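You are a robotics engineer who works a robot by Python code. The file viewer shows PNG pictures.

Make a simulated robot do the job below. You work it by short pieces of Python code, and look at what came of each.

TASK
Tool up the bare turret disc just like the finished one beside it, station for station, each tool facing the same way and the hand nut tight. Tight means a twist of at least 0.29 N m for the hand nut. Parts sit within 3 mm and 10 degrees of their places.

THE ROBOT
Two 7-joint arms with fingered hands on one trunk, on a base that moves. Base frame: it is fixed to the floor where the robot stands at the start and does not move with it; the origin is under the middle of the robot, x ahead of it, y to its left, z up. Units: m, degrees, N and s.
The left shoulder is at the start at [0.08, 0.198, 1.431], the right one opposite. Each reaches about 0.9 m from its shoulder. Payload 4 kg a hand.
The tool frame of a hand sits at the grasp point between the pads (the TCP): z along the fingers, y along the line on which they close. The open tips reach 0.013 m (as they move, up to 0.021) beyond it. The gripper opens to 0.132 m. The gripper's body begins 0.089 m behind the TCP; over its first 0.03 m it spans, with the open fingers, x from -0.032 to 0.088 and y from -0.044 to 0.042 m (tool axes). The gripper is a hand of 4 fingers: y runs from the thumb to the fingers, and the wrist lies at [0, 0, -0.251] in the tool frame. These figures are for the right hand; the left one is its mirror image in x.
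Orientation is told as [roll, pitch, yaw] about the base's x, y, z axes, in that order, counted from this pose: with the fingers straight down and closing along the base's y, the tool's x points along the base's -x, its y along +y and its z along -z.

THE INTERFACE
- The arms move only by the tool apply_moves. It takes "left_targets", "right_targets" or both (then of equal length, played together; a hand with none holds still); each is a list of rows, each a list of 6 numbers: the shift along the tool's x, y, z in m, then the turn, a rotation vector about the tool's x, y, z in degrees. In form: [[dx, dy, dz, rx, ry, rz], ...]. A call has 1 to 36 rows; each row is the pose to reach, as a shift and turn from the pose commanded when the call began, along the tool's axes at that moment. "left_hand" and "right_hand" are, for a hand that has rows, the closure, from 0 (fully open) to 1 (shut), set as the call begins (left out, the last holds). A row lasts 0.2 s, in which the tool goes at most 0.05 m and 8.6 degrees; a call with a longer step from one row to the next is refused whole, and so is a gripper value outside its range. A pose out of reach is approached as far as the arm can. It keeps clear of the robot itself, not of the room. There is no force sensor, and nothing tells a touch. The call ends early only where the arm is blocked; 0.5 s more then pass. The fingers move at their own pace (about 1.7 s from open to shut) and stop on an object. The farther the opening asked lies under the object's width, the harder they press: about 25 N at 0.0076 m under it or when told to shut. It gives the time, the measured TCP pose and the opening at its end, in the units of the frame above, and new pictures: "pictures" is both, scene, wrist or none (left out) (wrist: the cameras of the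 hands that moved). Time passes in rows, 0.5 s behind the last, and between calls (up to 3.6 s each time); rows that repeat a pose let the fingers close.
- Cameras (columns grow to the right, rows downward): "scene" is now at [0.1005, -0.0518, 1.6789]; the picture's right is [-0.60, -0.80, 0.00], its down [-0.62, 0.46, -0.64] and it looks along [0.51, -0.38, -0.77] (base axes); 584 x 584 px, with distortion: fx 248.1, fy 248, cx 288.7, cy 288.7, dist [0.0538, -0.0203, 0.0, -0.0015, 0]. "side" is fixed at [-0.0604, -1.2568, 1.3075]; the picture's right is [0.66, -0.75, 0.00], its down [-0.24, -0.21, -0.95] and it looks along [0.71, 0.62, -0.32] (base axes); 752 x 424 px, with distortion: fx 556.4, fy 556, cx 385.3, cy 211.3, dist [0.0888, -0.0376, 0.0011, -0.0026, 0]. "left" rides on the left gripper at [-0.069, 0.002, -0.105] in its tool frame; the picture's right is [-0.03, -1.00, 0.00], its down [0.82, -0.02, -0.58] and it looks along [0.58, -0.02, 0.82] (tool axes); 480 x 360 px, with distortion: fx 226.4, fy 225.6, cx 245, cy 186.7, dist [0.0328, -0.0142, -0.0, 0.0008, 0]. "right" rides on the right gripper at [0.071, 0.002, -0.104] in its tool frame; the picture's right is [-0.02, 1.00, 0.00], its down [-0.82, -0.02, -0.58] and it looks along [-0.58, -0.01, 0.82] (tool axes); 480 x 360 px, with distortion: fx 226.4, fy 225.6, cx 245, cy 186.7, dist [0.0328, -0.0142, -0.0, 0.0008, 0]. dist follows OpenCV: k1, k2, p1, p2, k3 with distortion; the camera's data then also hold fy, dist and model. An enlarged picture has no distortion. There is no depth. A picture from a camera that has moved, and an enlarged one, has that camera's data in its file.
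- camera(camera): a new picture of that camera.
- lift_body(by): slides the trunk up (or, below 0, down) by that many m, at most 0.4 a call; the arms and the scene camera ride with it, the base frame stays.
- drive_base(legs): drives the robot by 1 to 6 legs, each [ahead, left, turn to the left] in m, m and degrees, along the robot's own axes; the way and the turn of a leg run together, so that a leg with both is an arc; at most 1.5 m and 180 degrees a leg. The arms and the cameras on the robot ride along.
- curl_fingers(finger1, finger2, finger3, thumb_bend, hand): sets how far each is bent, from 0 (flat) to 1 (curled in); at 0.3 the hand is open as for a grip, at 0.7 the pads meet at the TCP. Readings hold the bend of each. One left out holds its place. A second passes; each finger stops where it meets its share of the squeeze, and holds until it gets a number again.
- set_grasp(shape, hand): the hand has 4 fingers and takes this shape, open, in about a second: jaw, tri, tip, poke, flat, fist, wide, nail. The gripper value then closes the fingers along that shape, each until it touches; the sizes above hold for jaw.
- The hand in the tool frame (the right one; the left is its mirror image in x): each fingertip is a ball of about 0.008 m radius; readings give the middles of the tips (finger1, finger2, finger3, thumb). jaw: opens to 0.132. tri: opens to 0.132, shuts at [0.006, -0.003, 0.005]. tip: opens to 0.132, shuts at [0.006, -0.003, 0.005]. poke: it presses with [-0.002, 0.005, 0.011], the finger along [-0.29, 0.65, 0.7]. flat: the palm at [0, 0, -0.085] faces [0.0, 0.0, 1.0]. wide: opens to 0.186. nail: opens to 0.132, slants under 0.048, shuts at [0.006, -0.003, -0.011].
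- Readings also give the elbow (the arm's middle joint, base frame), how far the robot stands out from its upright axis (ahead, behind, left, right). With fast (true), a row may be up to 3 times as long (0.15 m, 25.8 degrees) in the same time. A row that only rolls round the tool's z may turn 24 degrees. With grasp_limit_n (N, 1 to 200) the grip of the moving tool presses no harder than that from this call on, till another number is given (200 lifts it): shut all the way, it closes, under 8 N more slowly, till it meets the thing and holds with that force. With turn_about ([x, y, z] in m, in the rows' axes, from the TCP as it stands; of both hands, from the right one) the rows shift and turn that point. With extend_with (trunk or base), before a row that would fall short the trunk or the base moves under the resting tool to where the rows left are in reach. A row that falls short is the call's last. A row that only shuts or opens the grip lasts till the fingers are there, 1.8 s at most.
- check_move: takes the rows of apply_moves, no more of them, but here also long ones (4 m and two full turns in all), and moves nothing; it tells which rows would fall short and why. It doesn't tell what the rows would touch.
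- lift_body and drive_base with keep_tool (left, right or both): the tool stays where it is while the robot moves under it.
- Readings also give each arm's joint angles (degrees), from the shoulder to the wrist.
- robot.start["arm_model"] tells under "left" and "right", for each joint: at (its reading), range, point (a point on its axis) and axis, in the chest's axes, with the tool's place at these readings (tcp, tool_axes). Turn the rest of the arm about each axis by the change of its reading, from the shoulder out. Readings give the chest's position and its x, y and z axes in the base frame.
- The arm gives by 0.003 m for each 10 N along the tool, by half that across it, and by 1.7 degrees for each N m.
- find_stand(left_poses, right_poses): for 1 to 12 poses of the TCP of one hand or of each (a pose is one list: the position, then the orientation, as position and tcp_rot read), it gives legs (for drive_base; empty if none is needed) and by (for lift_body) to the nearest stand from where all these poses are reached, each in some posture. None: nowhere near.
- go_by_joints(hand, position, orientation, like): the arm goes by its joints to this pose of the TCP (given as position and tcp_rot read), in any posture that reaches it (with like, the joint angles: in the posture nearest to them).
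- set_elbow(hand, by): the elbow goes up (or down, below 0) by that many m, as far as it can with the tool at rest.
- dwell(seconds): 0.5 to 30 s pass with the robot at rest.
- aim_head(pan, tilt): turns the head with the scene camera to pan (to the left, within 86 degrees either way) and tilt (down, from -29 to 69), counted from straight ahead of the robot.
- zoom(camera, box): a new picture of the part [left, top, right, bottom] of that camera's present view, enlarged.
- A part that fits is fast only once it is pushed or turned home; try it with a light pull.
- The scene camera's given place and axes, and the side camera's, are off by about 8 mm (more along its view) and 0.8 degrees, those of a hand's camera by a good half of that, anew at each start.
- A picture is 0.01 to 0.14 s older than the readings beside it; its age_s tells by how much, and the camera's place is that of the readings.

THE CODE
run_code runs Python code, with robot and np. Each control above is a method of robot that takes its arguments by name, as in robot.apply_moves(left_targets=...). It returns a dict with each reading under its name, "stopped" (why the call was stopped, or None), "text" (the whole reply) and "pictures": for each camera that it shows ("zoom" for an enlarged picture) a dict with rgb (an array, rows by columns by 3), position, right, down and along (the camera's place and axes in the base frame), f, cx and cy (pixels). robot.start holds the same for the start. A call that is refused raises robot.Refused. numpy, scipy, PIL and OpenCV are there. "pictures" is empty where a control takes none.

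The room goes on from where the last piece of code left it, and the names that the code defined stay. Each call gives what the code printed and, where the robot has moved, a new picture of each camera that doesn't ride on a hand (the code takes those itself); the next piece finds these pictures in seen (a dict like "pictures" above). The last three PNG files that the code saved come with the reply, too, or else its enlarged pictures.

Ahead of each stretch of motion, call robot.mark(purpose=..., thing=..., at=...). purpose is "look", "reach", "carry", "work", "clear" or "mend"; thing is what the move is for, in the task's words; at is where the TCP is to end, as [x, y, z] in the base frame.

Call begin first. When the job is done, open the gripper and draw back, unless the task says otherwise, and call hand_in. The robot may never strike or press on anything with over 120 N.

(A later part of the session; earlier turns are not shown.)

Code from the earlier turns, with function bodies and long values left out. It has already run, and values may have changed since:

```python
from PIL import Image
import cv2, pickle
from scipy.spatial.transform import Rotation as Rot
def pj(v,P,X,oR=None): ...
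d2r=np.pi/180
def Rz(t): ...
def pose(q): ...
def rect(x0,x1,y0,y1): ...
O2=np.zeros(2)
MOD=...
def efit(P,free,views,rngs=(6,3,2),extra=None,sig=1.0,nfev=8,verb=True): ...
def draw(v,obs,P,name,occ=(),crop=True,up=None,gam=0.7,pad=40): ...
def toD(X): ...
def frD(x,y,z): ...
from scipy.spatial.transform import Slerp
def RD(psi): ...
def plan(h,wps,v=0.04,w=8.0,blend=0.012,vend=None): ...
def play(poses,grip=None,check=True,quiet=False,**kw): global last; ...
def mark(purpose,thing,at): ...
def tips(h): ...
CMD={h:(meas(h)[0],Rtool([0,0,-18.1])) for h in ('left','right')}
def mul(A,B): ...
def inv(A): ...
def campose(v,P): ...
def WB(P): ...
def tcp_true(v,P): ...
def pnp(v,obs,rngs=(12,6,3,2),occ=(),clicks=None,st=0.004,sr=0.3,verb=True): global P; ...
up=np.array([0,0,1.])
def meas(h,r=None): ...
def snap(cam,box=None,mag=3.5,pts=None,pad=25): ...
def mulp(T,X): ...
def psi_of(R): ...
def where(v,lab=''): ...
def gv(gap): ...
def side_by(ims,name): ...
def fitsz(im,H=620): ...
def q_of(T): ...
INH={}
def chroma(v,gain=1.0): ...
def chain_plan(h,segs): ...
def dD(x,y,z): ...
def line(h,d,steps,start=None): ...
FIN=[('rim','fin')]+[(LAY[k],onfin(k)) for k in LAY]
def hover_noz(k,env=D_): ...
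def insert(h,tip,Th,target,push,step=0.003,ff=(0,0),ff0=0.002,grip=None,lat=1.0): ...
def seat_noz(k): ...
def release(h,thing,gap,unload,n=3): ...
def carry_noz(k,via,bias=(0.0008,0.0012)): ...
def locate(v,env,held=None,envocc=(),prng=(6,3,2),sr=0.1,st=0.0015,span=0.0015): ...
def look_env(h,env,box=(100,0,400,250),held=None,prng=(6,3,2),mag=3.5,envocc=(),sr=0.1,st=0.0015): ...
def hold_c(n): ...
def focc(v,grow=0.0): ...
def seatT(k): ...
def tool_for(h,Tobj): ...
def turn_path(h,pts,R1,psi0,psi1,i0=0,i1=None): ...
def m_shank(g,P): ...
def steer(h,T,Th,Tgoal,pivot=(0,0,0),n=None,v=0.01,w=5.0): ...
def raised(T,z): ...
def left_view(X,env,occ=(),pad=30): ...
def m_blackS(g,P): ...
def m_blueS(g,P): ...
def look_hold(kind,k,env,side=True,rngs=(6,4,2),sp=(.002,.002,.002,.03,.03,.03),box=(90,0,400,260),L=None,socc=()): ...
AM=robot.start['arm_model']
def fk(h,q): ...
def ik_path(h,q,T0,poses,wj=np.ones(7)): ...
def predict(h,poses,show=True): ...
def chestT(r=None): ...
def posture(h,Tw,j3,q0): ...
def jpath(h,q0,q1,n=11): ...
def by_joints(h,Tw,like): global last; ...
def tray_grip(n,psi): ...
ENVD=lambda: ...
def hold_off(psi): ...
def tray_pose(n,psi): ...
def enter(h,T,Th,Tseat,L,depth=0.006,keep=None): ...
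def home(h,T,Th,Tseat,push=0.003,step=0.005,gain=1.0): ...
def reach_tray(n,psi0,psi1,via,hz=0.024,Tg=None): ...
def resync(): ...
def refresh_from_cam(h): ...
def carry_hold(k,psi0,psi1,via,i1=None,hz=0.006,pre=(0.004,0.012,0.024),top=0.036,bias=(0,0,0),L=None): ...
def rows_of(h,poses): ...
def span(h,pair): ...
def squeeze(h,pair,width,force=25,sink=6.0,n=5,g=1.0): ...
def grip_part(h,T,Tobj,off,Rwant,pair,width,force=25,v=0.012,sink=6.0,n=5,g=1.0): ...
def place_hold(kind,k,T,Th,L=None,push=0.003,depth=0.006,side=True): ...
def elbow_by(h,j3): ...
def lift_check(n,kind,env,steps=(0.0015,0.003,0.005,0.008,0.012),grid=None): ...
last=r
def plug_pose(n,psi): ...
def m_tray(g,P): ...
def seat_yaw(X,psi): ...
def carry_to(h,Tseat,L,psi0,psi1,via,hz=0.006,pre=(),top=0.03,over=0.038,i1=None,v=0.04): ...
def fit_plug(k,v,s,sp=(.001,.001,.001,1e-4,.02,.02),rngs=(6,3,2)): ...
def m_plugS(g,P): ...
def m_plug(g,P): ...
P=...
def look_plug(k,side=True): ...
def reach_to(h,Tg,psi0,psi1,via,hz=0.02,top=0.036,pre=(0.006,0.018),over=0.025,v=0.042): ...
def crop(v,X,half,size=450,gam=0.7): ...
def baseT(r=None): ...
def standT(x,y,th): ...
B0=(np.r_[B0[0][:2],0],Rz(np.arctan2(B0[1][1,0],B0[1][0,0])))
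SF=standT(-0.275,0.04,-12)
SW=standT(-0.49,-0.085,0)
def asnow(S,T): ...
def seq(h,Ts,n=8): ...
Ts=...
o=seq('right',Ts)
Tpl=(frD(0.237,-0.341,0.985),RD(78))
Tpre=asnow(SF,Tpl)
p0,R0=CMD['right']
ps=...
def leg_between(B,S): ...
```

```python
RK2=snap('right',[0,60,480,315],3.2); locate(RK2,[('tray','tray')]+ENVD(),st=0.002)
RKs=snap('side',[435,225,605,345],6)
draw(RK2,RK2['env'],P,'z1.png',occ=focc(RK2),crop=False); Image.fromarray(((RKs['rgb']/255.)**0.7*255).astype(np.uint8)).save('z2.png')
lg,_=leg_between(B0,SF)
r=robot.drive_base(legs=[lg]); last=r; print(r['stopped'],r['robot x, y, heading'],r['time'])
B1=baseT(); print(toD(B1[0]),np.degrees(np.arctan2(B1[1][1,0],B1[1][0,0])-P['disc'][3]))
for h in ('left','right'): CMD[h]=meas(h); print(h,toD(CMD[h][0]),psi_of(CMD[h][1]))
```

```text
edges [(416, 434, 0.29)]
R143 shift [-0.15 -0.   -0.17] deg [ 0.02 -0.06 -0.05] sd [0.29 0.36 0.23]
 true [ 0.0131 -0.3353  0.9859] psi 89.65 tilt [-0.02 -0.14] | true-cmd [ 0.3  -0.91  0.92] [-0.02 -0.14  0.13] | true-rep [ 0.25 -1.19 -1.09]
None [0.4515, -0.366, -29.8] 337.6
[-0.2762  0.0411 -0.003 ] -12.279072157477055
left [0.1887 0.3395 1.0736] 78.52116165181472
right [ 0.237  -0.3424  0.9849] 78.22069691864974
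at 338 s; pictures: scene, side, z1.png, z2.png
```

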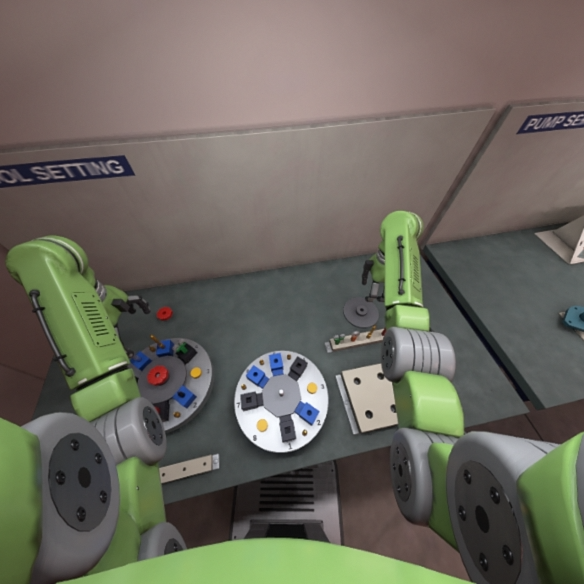

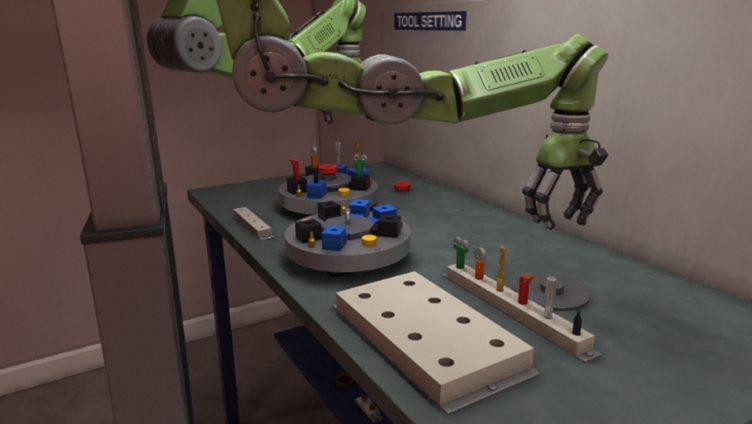

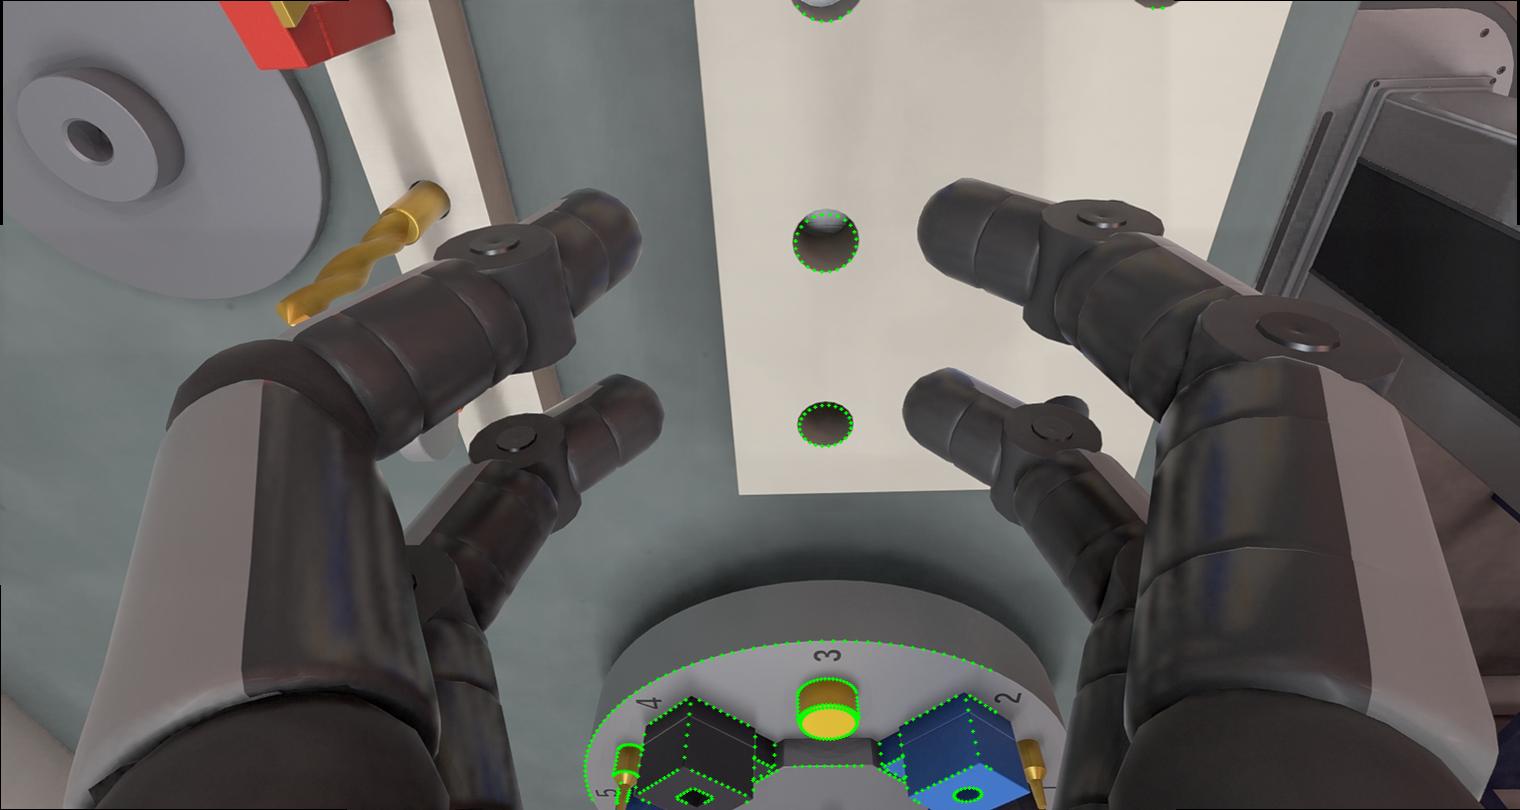

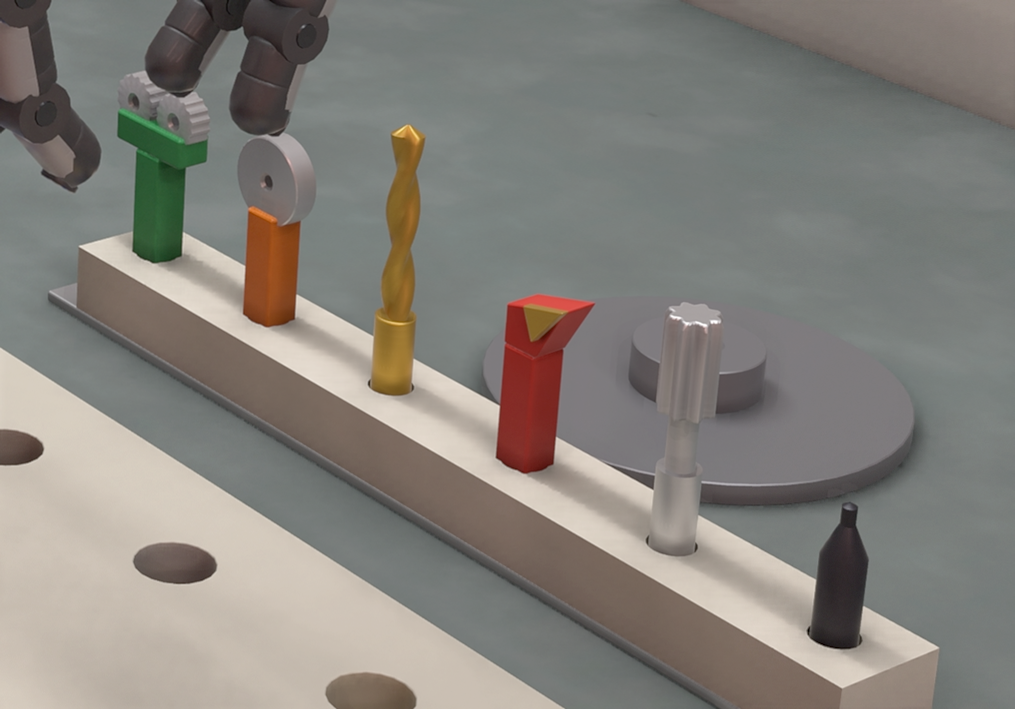

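```python
for h in ('left','right'): refresh_from_cam(h); print(h,toD(CMD[h][0]))
FL=snap('left',[0,0,480,320],4.0)
print([o[0] for o in FIN], FL['rgb'].shape)
pnp(FL,FIN,rngs=(16,10,6,3,2),occ=focc(FL,0.001),st=0.006,sr=0.2); where(FL)
draw(FL,FIN,P,'z1.png',occ=focc(FL),crop=False)
RK3=snap('right',[0,0,480,320],4.0)
Image.fromarray(((RK3['rgb']/255.)**0.7*255).astype(np.uint8)).save('z2.png')
```

```text
left [0.1875 0.3395 1.0729]
right [ 0.2358 -0.3419  0.9852]
['rim', 'black', 'blue', 'plug', 'black', 'blue', 'blue', 'black', 'plug'] (1272, 1902, 3)
edges [(640, 786, 0.36)]
L145 shift mm [ 1.64  1.32 -0.15] deg [-0.11 -0.04  0.  ] sd [0.2  0.22 0.08] [0.04 0.04 0.03]
 true [0.189  0.3406 1.0729] psi 78.52 tilt [0.17 0.02] | true-cmd [ 1.51  1.12 -0.02] [-0.1   0.05 -0.03] | true-rep [ 1.51  1.12 -0.02]
at 338 s; pictures: z1.png, z2.png
```

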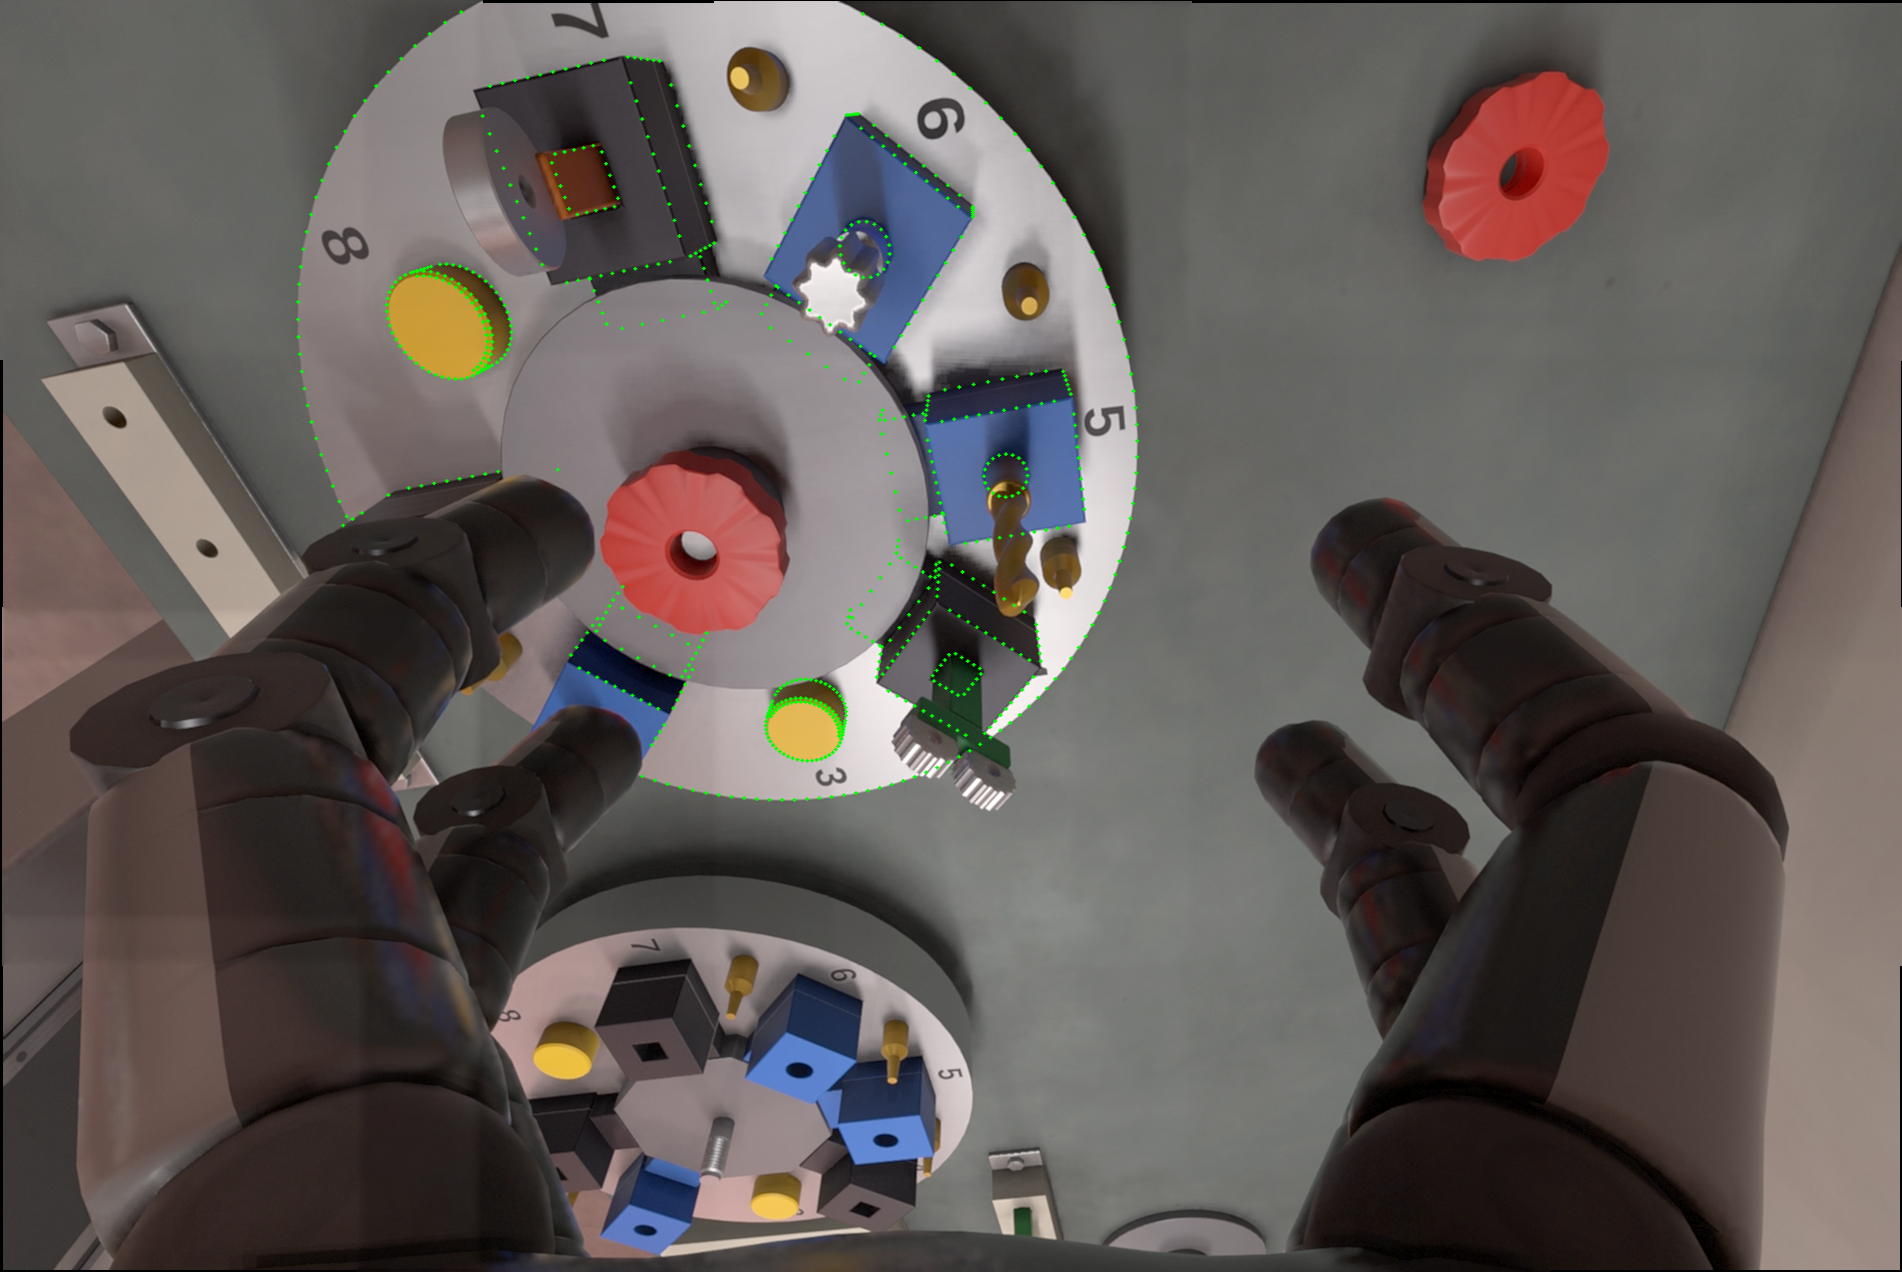

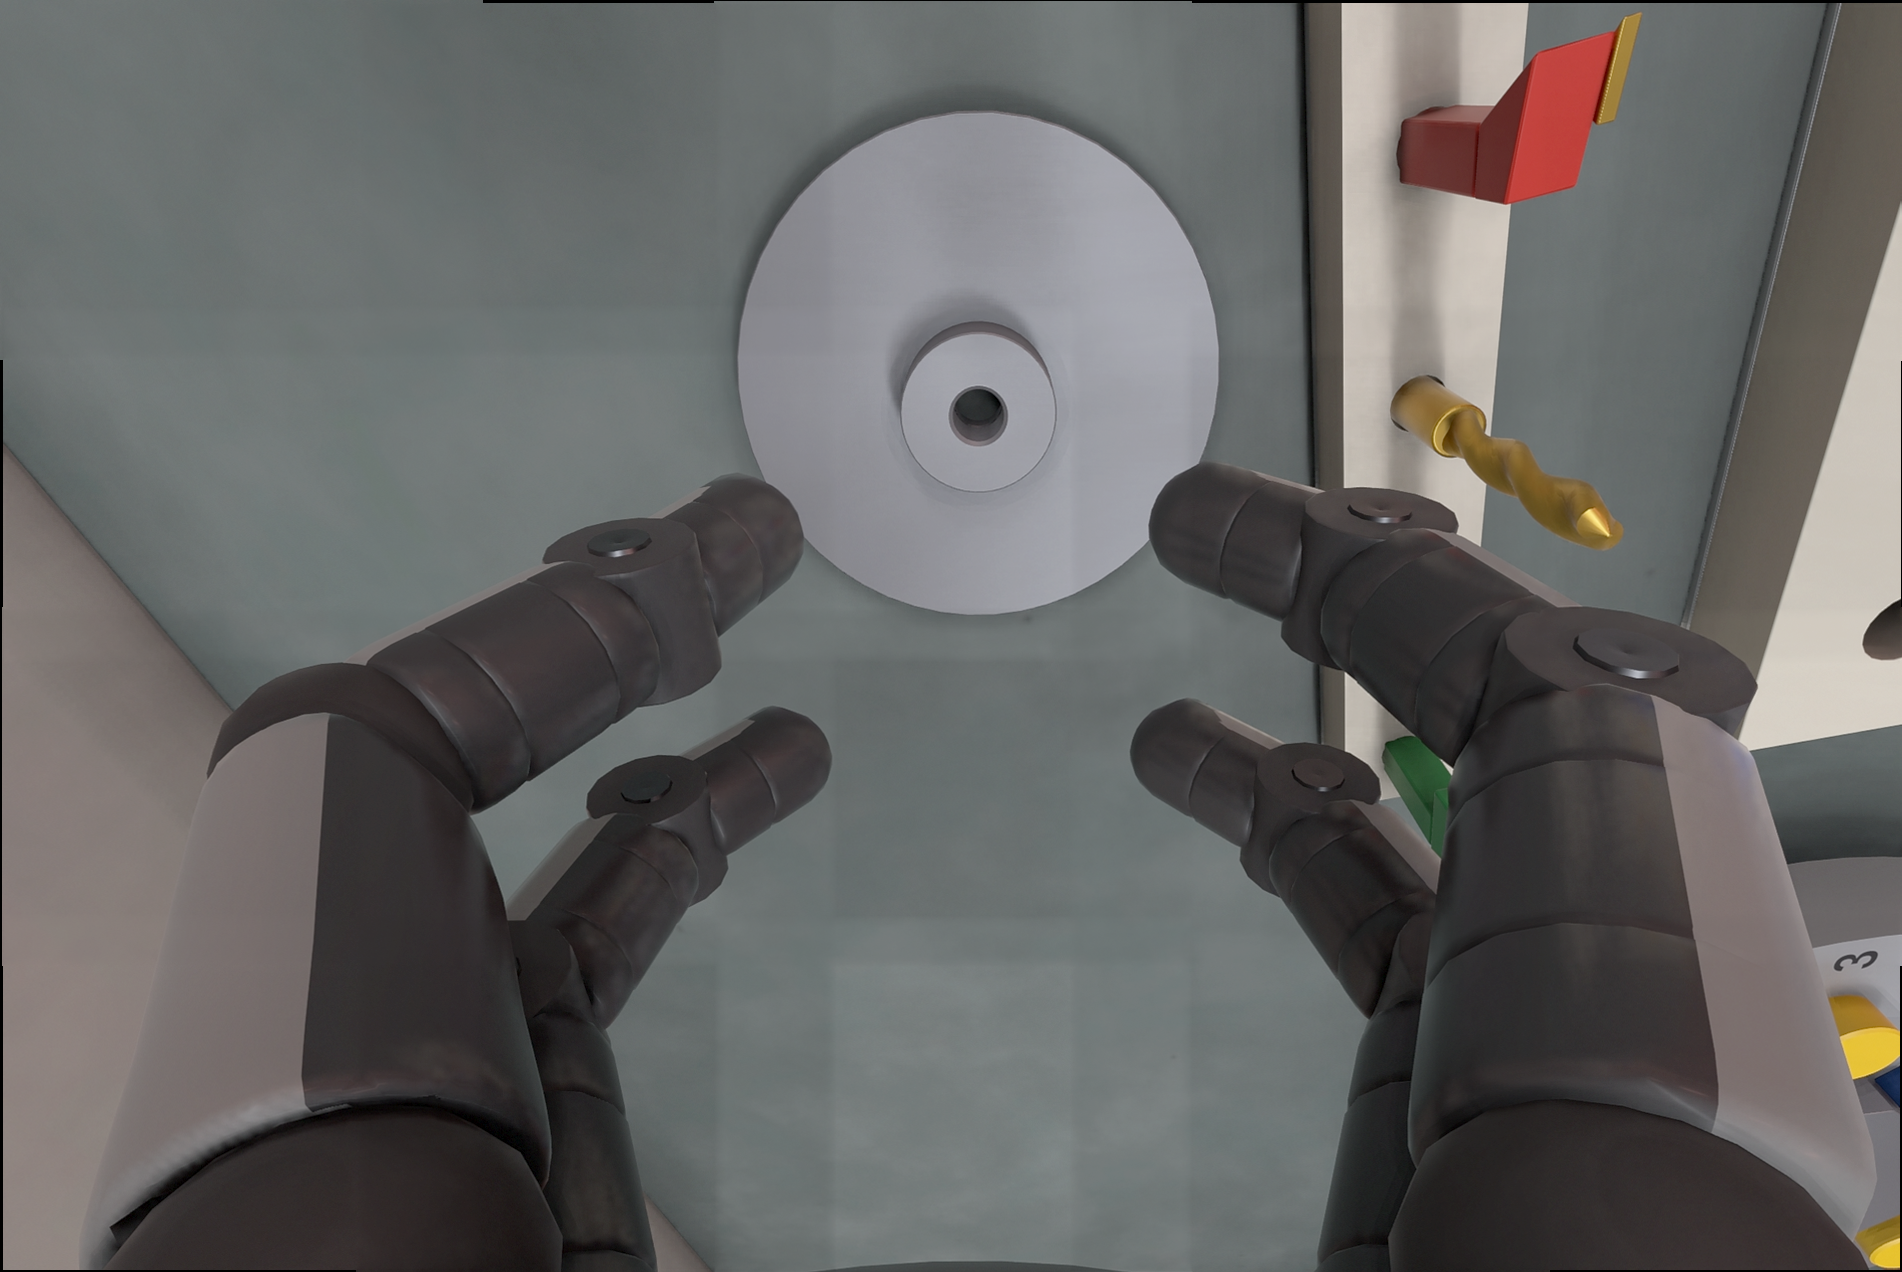

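```python
def m_plate(g,P):
    R,t,rb,hb,rh=P['d_plate']; c=0.0004
    g.circ([0,0,t],R-c,90,'back'); g.circ([0,0,0.0003],R,90,'front'); g.circ([0,0,t-c],R,90,'front'); g.circ([0,0,hb-c],rb,48); g.circ([0,0,t],rb,48,'front'); g.circ([0,0,hb],rh,32); g.sil(O2,t,hb,rb,n=4)
    g.scyl(O2,rb-0.0003,0,hb-0.0008); g.scyl(O2,R-0.0005,0,t-0.0005)
MOD['plate']=m_plate
P['d_plate']=np.array([0.064,0.006,0.0197,0.02,0.0073]); P['plate']=np.r_[P['plate'][:2],0.8357,0]
spl=snap('side',pts=[P['plate'][:3]],mag=6,pad=45)
RK3['T0']=campose(RK3,P); RK3['T0']=(RK3['T0'][0]+dD(0.0015,0.0012,-0.0005),RK3['T0'][1]); k='c_'+RK3['shot']; P[k]=np.zeros(6)
rackocc=[((lambda g,P,y=y,r=r,z=z:g.scyl([0.13,y],r,0.83,z)),(frD(0,0,0),Rz(P['disc'][3]))) for y,r,z in ((-0.37,0.018,0.925),(-0.425,0.009,0.932),(-0.315,0.008,0.946))]+[((lambda g,P:g.solid(rect(0.115,0.145,-0.5,-0.18),0.83,0.862)),(frD(0,0,0),Rz(P['disc'][3])))]
PL=[('plate','plate')]
vs=[(RK3,PL+ENVD(),focc(RK3,0.002)),(RK2,PL,focc(RK2,0.002)+rackocc),(spl,PL,rackocc)]
P,sd,Ms=efit(P,{k:(0,np.array([.002]*3+[.08*d2r]*3)),'plate':(P['plate'].copy(),np.array([.003,.003,.0003,1e-5])),'d_plate':(P['d_plate'].copy(),np.array([.001,.001,.001,.001,.001]))},vs,(14,8,4,2))
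print(toD(P['plate'][:3]),P['d_plate'],P[k]); RK3['T0']=campose(RK3,P); P.pop(k); TR3=where(RK3)
side_by([fitsz(draw(w[0],PL,P,None,occ=w[2],pad=30),520) for w in vs],'z1.png')
```

```text
edges [(163, 163, 0.19), (150, 156, 0.48), (97, 137, 0.73)]
[ 0.2368 -0.3417  0.8359] [0.0637 0.0073 0.0196 0.0214 0.0075] [ 0.     -0.0019 -0.0009 -0.     -0.0002 -0.0002]
 true [ 0.2368 -0.3427  0.9843] psi 78.26 tilt [0.01 0.21] | true-cmd [ 1.05 -0.76 -0.86] [-0.   -0.02  0.  ] | true-rep [ 1.05 -0.76 -0.86]
at 338 s; pictures: z1.png
```

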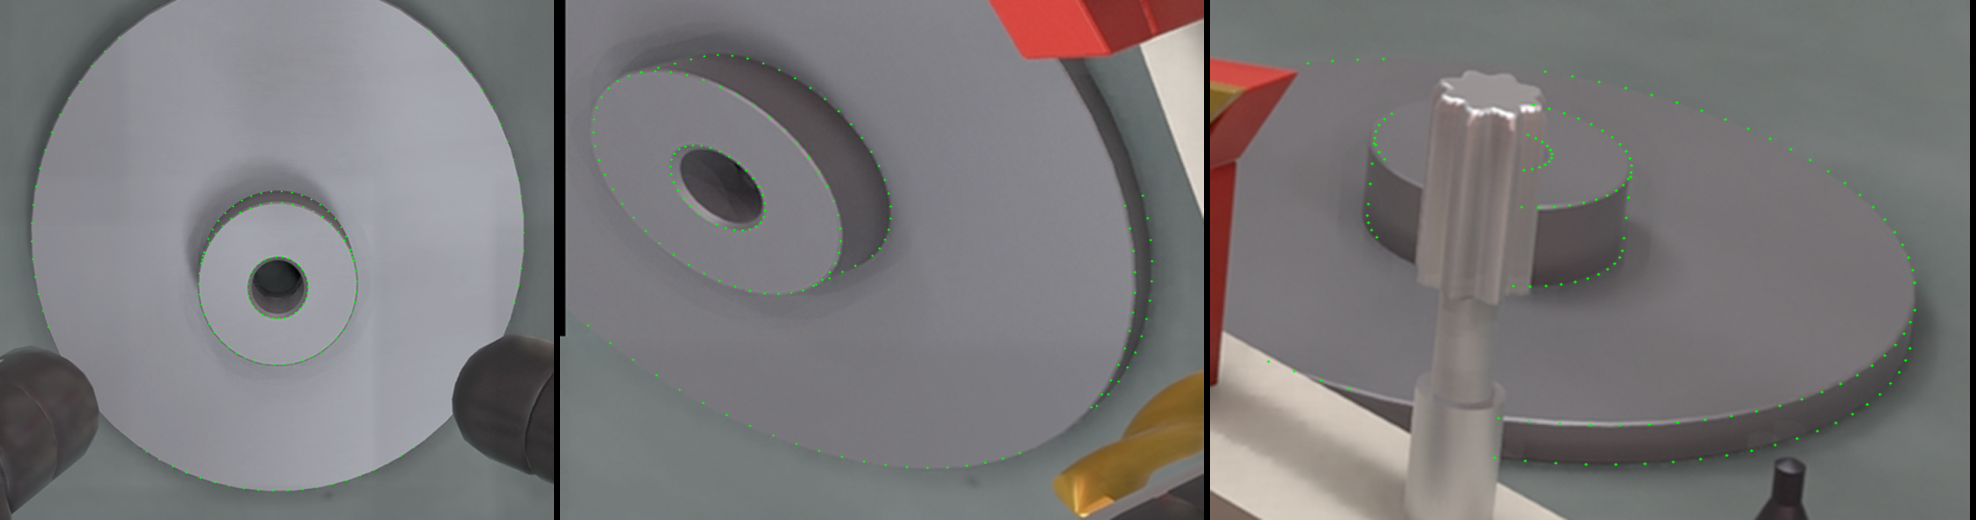

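```python
def topview(v,X,half,size=600,gam=0.7,yaw=0):
    """picture warped onto the horizontal plane through X; up is disc +x, left is disc +y"""
    g=(np.arange(size)+.5)/size*2*half-half; A,B=np.meshgrid(-g,-g); Rr=Rz(P['disc'][3]+np.radians(yaw))
    pts=X+np.stack([B.ravel(),A.ravel(),0*A.ravel()],1)@Rr.T; u=pj(v,P,pts).astype(np.float32)
    return cv2.remap(((v['rgb']/255.)**gam*255).astype(np.uint8),u[:,0].reshape(size,size),u[:,1].reshape(size,size),cv2.INTER_CUBIC)
FN=snap('left',pts=[P['p_nut']],mag=6,pad=30); FN['T0']=FL['T0']
FF=snap('left',pts=[P['p_fnut']],mag=6,pad=30); FF['T0']=FL['T0']
side_by([topview(FN,P['p_nut'],0.035),topview(FF,P['p_fnut'],0.035)],'z2.png'); print(toD(P['p_nut']),toD(P['p_fnut']),toD(P['fin'][:3]))
```

```text
[0.368  0.3589 0.8552] [0.1096 0.3176 0.9509] [0.1101 0.32   0.8956]
at 338 s; pictures: z2.png
```

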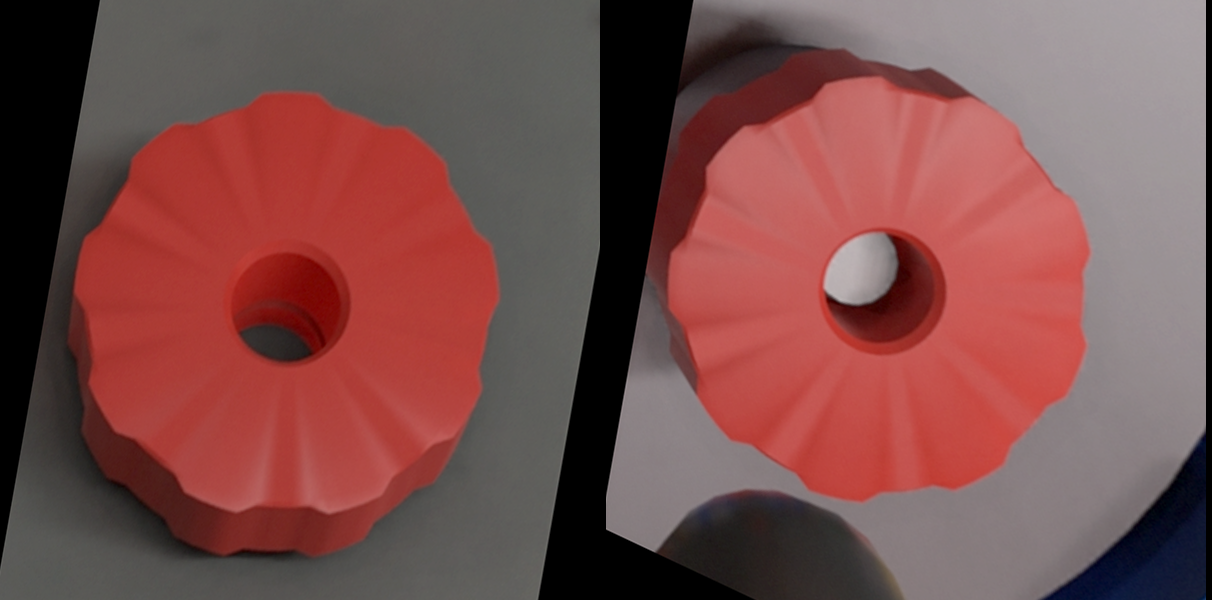

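```python
P['d_nut']=np.array([0.0247,0.0233,0.0195,0.0065,0.0072,0.012])   # lobe R, flute R, top, flange bottom, hole chamfer r, collar r
def arcpts(g,r,z,t,mode):
    N=np.stack([np.cos(t),np.sin(t),0*t],1); X=r*N+[0,0,z]; fr=((g.e-X)*N).sum(1)/np.linalg.norm(g.e-X,axis=1)
    g.add(X,np.stack([-np.sin(t),np.cos(t),0*t],1),{'all':True,'front':fr>0.15}[mode])
def m_nut(g,P):
    R,Rf,h,hb,rh,rc=P['d_nut']; k=np.arange(9)[:,None]*40
    tl=np.radians((k+np.array([-6,-3,0,3,6])).ravel()); tf=np.radians((k+20+np.array([-2.5,0,2.5])).ravel())
    arcpts(g,R,h,tl,'all'); arcpts(g,Rf,h,tf,'all'); arcpts(g,R,hb,tl,'front'); arcpts(g,Rf,hb,tf,'front')
    for sg in (1,-1):
        for a in np.radians(k.ravel()):
            a1=a+sg*np.radians(9); a2=a+sg*np.radians(14.5); g.seg([R*np.cos(a1),R*np.sin(a1),h],[(Rf+.0002)*np.cos(a2),(Rf+.0002)*np.sin(a2),h],2)
    g.circ([0,0,h],rh,24); g.scyl(O2,Rf-0.0003,hb+0.0003,h-0.0003)
MOD['nut']=m_nut
P['nut']=np.r_[frD(0.3682,0.3604,0.8357),P['disc'][3]]; P['fnut']=np.r_[P['fin'][:2],0.931,P['disc'][3]+np.radians(13)]
sn=snap('side',pts=[P['p_nut']],mag=6,pad=16); sf=snap('side',pts=[P['p_fnut']],mag=6,pad=16)
NU=[('nut','nut')]; FU=[('nut','fnut')]
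vs=[(FN,NU),(chroma(sn),NU),(FF,FU,focc(FL,0.002)),(chroma(sf),FU)]
P,sd,Ms=efit(P,{'nut':(P['nut'].copy(),np.array([.003,.003,.0003,.2])),'fnut':(P['fnut'].copy(),np.array([.0005,.0005,.002,.2])),'d_nut':(P['d_nut'].copy(),np.array([.001,.001,.001,.001,.001,1e-5]))},vs,(12,8,4,2))
print(toD(P['nut'][:3]),np.degrees(P['nut'][3]-P['disc'][3]),toD(P['fnut'][:3]),np.degrees(P['fnut'][3]-P['disc'][3]),P['d_nut'])
side_by([fitsz(draw(w[0],w[1],P,None,pad=20),400) for w in vs],'z1.png')
```

```text
edges [(156, 156, 0.37), (164, 164, 0.41), (126, 131, 0.5), (161, 164, 0.48)]
[0.3681 0.3602 0.8355] -0.9649639819942482 [0.1102 0.32   0.9313] 8.74079375784084 [0.0249 0.0236 0.0183 0.0058 0.0063 0.012 ]
at 338 s; pictures: none, as the robot has not moved
```

View /workdir/runs/start0/z1.png

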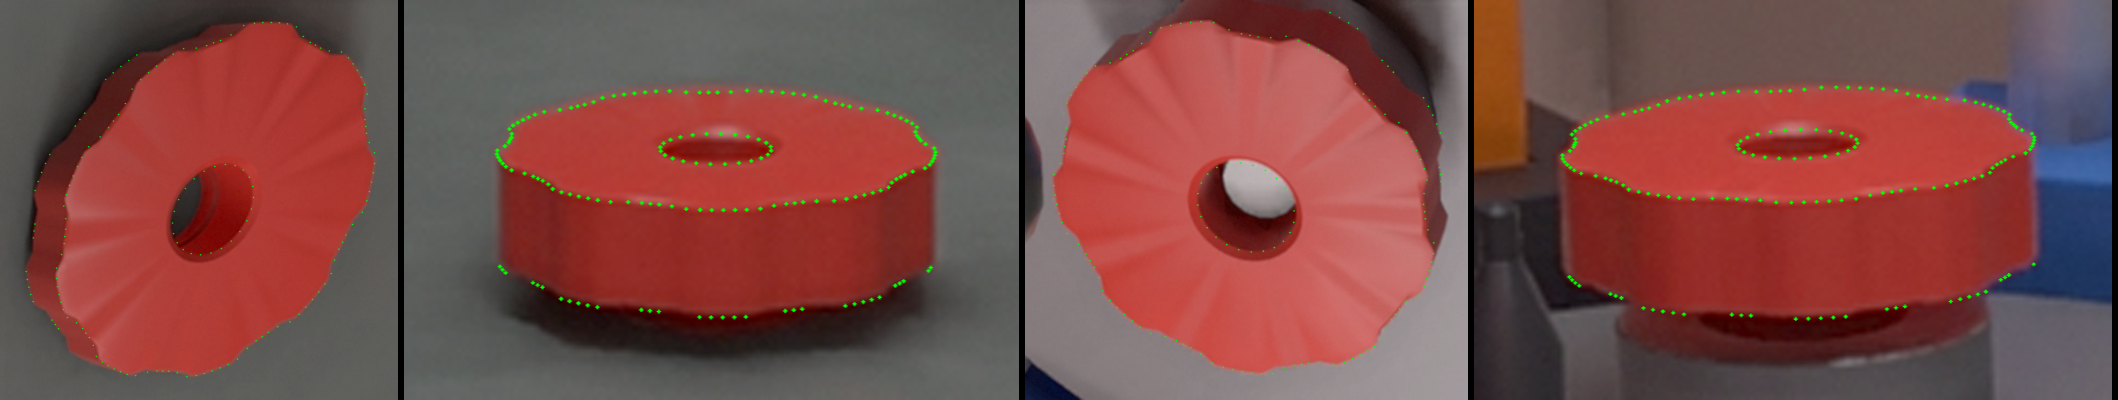

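```python
TL=tcp_true(FL,P); CMD['left']=(TL[0],CMD['left'][1]); CMD['right']=(TR3[0],CMD['right'][1])
OPL=np.array([0,0,0.0231]); ONU=np.array([0,0,0.0173])
GR=(P['plate'][:3]+OPL,RD(78)); GL=(P['nut'][:3]+ONU,RD(150))
wl=turn_path('left',[CMD['left'][0],frD(0.31,0.354,1.04),frD(0.364,0.36,0.97),GL[0]+0.05*up,GL[0]+0.024*up],GL[1],78.5,150,0,2)[1:]
pl=plan('left',wl,v=0.035,blend=0.015); n=len(pl)
pr=plan('right',[(GR[0]+0.022*up,GR[1])],v=0.105/(n-2))
print(n,len(pr)); predict('left',pl); predict('right',pr); print(np.array([toD(p[0]) for p in pl]).round(3))
mark('reach','hand nut and clamp plate',GL[0])
play({'left':pl,'right':pr},{'left':gv(0.058),'right':gv(0.044)},grasp_limit_n=200)
vR,TR=look_env('right',PL,(60,0,420,300),mag=3.0,st=0.002,sr=0.06)
vL,TL=look_env('left',NU,(60,0,420,300),mag=3.0,st=0.003,sr=0.06,prng=(10,5,2))
side_by([fitsz(draw(vL,NU,P,None,occ=focc(vL),crop=False),700),fitsz(draw(vR,PL,P,None,occ=focc(vR),crop=False),700)],'z1.png')
```

```text
14 14
predict end [ 27.  35.   4.  52. 144. 111.   9.] min x3 0.006 j7 -98.0 9.0 j6 161.0
predict end [   8.   13.   43.   33.   35. -108. -153.] min x3 0.104 j7 -153.0 -143.0 j6 127.0
[[0.199 0.342 1.07 ]
 [0.221 0.344 1.064]
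 [0.243 0.347 1.058]
 [0.265 0.349 1.052]
 [0.287 0.351 1.046]
 [0.307 0.354 1.039]
 [0.323 0.355 1.023]
 [0.337 0.357 1.005]
 [0.351 0.359 0.987]
 [0.362 0.36  0.966]
 [0.366 0.36  0.935]
 [0.368 0.36  0.902]
 [0.368 0.36  0.883]
 [0.368 0.36  0.877]]
t 341.6 left at [0.3647 0.3576 0.8789] err mm [-3.4 -2.6  2.1] deg [ 0.   0.1 -0.2] gap 0.0576 j [27.3, 31.3, 13.5, 45.8, 144.4, 110.2, 9.0] trunk 1.407  
t 341.6 right at [ 0.2361 -0.3409  0.8831] err mm [-0.7  0.8  2.2] deg [0.  0.2 0.2] gap 0.0443 j [8.0, 13.0, 43.1, 33.2, 34.8, -108.5, -153.4] trunk 1.407  
edges [(146, 146, 0.29)]
R152 shift [0.01 0.08 0.05] deg [ 0.04 -0.   -0.  ] sd [0.16 0.15 0.09]
 true [ 0.2356 -0.3413  0.8826] psi 78.21 tilt [0.06 0.05] | true-cmd [-1.17  0.34  1.67] [0.06 0.05 0.21] | true-rep [ 0.36 -1.09 -1.18]
edges [(146, 150, 0.46)]
L153 shift [ 0.06 -0.08 -0.12] deg [0.01 0.   0.  ] sd [0.17 0.17 0.18]
 true [0.3644 0.3594 0.8796] psi 149.89 tilt [-0.    0.07] | true-cmd [-3.67 -0.85  2.77] [-0.    0.07 -0.11] | true-rep [ 0.59 -0.13  1.02]
at 342 s; pictures: scene, side, z1.png
```

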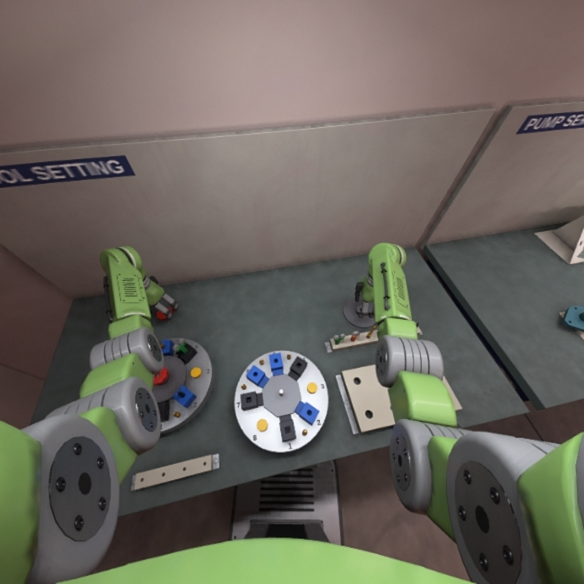

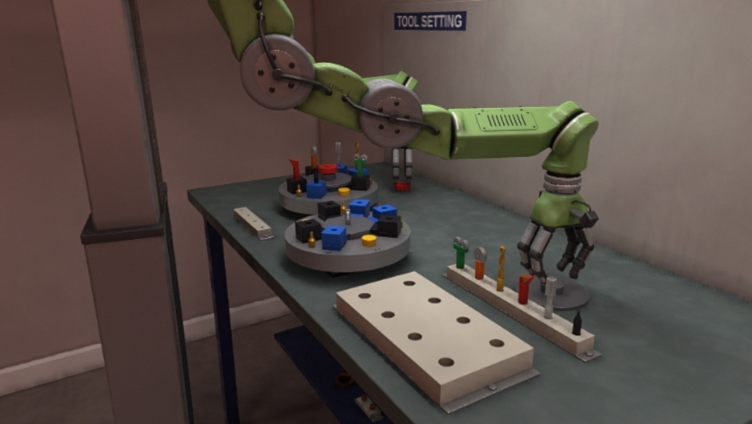

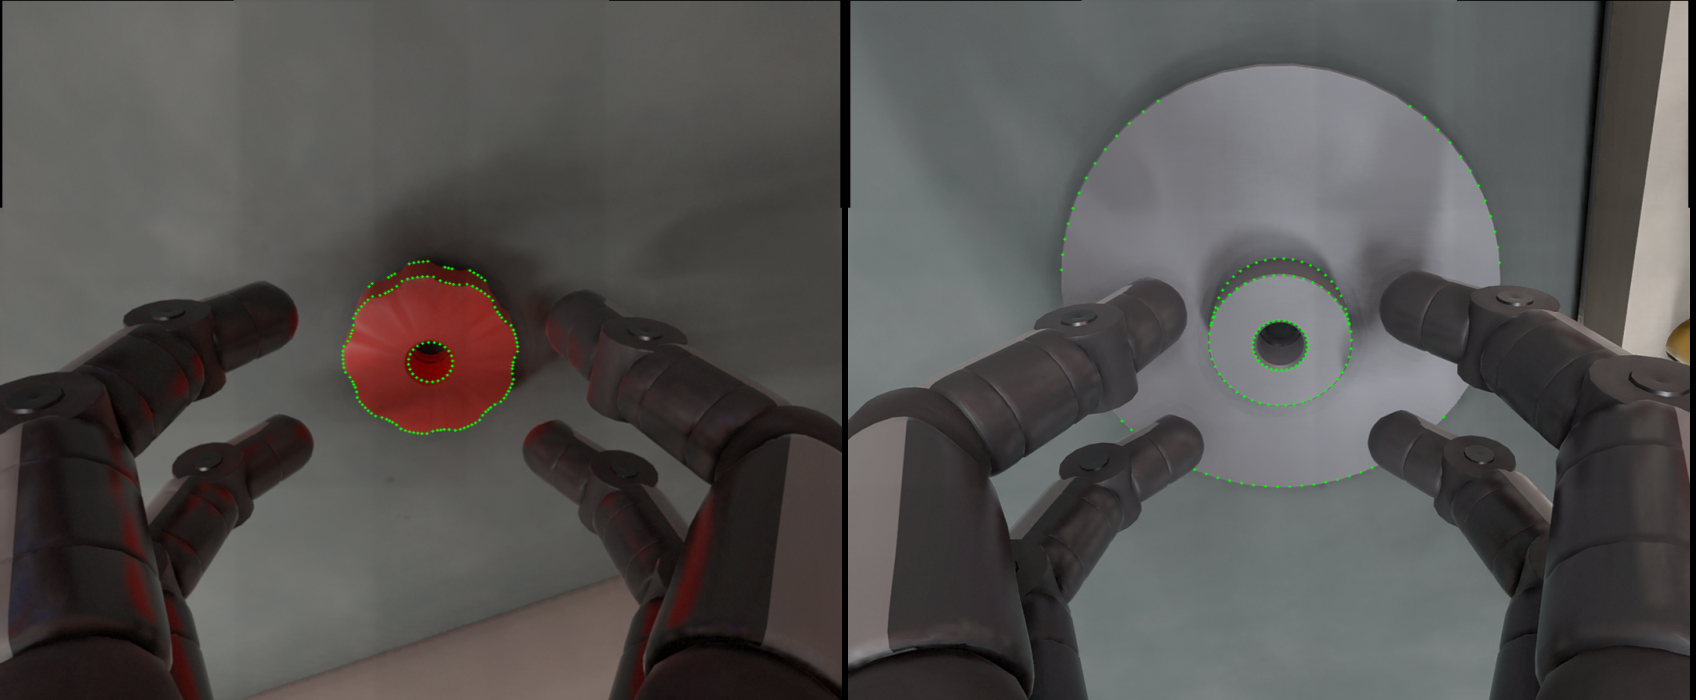

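```python
pts=mulp(chestT(),fk('left',last['left_joint angles'])[1]); print(np.array([toD(p) for p in pts]).round(3))
assert pts[3:6,2].min()>1.10
def toward(h,T,Tn,n=3):
    p,R=CMD[h]; G_=(p+Tn[0]-T[0],Tn[1]@T[1].T@R); sl=Slerp([0,1],Rot.from_matrix([R,G_[1]])); d=G_[0]-p; out=[]
    fz={2:(0.6,1),3:(0.35,0.8,1),4:(0.25,0.6,0.9,1)}[n]
    for f in fz:
        fl=min(1,f*1.7); out.append((p+np.r_[d[:2]*fl,d[2]*f],sl(fl).as_matrix()))
    return out
play({'left':toward('left',TL,GL,4),'right':toward('right',TR,GR,4)})
CMD['left']=GL; CMD['right']=GR
play({'left':[GL]*6,'right':[GR]*6},{'left':gv(0.0295),'right':gv(0.0175)},check=False); tips('left'); tips('right')
INH['left']=mul(inv(GL),pose(P['nut'])); INH['right']=mul(inv(GR),pose(P['plate']))
vR=snap('right',[120,60,370,280],3.5); vL=snap('left',[120,60,370,280],3.5); sn=snap('side',pts=[P['p_nut']],mag=6,pad=20); s=snap('side',pts=[P['plate'][:3]+0.02*up],mag=6,pad=35)
side_by([fitsz(((w['rgb']/255.)**0.7*255).astype(np.uint8),400) for w in (vL,sn,vR,s)],'z2.png')
```

```text
[[-0.153  0.222  1.504]
 [-0.153  0.221  1.403]
 [-0.069  0.244  1.26 ]
 [ 0.069  0.282  1.166]
 [ 0.164  0.307  1.13 ]
 [ 0.364  0.362  1.132]
 [ 0.364  0.362  1.062]]
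t 343.4 left at [0.37   0.3598 0.8534] err mm [-1.8 -1.3  3.3] deg [-0.2 -0.1 -0.3] gap 0.0576 j [27.3, 35.6, 8.2, 41.2, 148.5, 102.1, 12.9] trunk 1.407  
t 343.4 right at [ 0.2384 -0.3423  0.8591] err mm [ 0.5 -0.2  1.8] deg [-0.1 -0.2 -0.3] gap 0.0443 j [8.1, 15.4, 38.3, 32.2, 32.2, -103.0, -155.6] trunk 1.407  
t 345.7 left at [0.3701 0.3598 0.8532] err mm [ 2.  -0.5  0.4] deg [-0.2 -0.1 -0.2] gap 0.035 j [27.3, 35.6, 8.2, 41.2, 148.5, 102.1, 12.8] trunk 1.407  
t 345.7 right at [ 0.2372 -0.343   0.8592] err mm [ 0.4 -1.3  0.3] deg [-0.3 -0.2 -0.6] gap 0.023 j [8.1, 15.4, 38.2, 32.1, 32.1, -103.0, -155.5] trunk 1.407  
tip [0.61, 0.62, 0.62, 0.59] [[-18.2, 23.9, 4.0], [17.8, 23.4, 4.0], [18.0, -22.6, 3.7], [-19.0, -23.9, 3.9]]
jaw [0.67, 0.66, 0.64, 0.64] [[17.7, 13.5, 2.0], [-17.9, 16.3, 3.2], [-17.9, -17.4, 3.8], [19.1, -14.0, 3.3]]
at 346 s; pictures: scene, side
```

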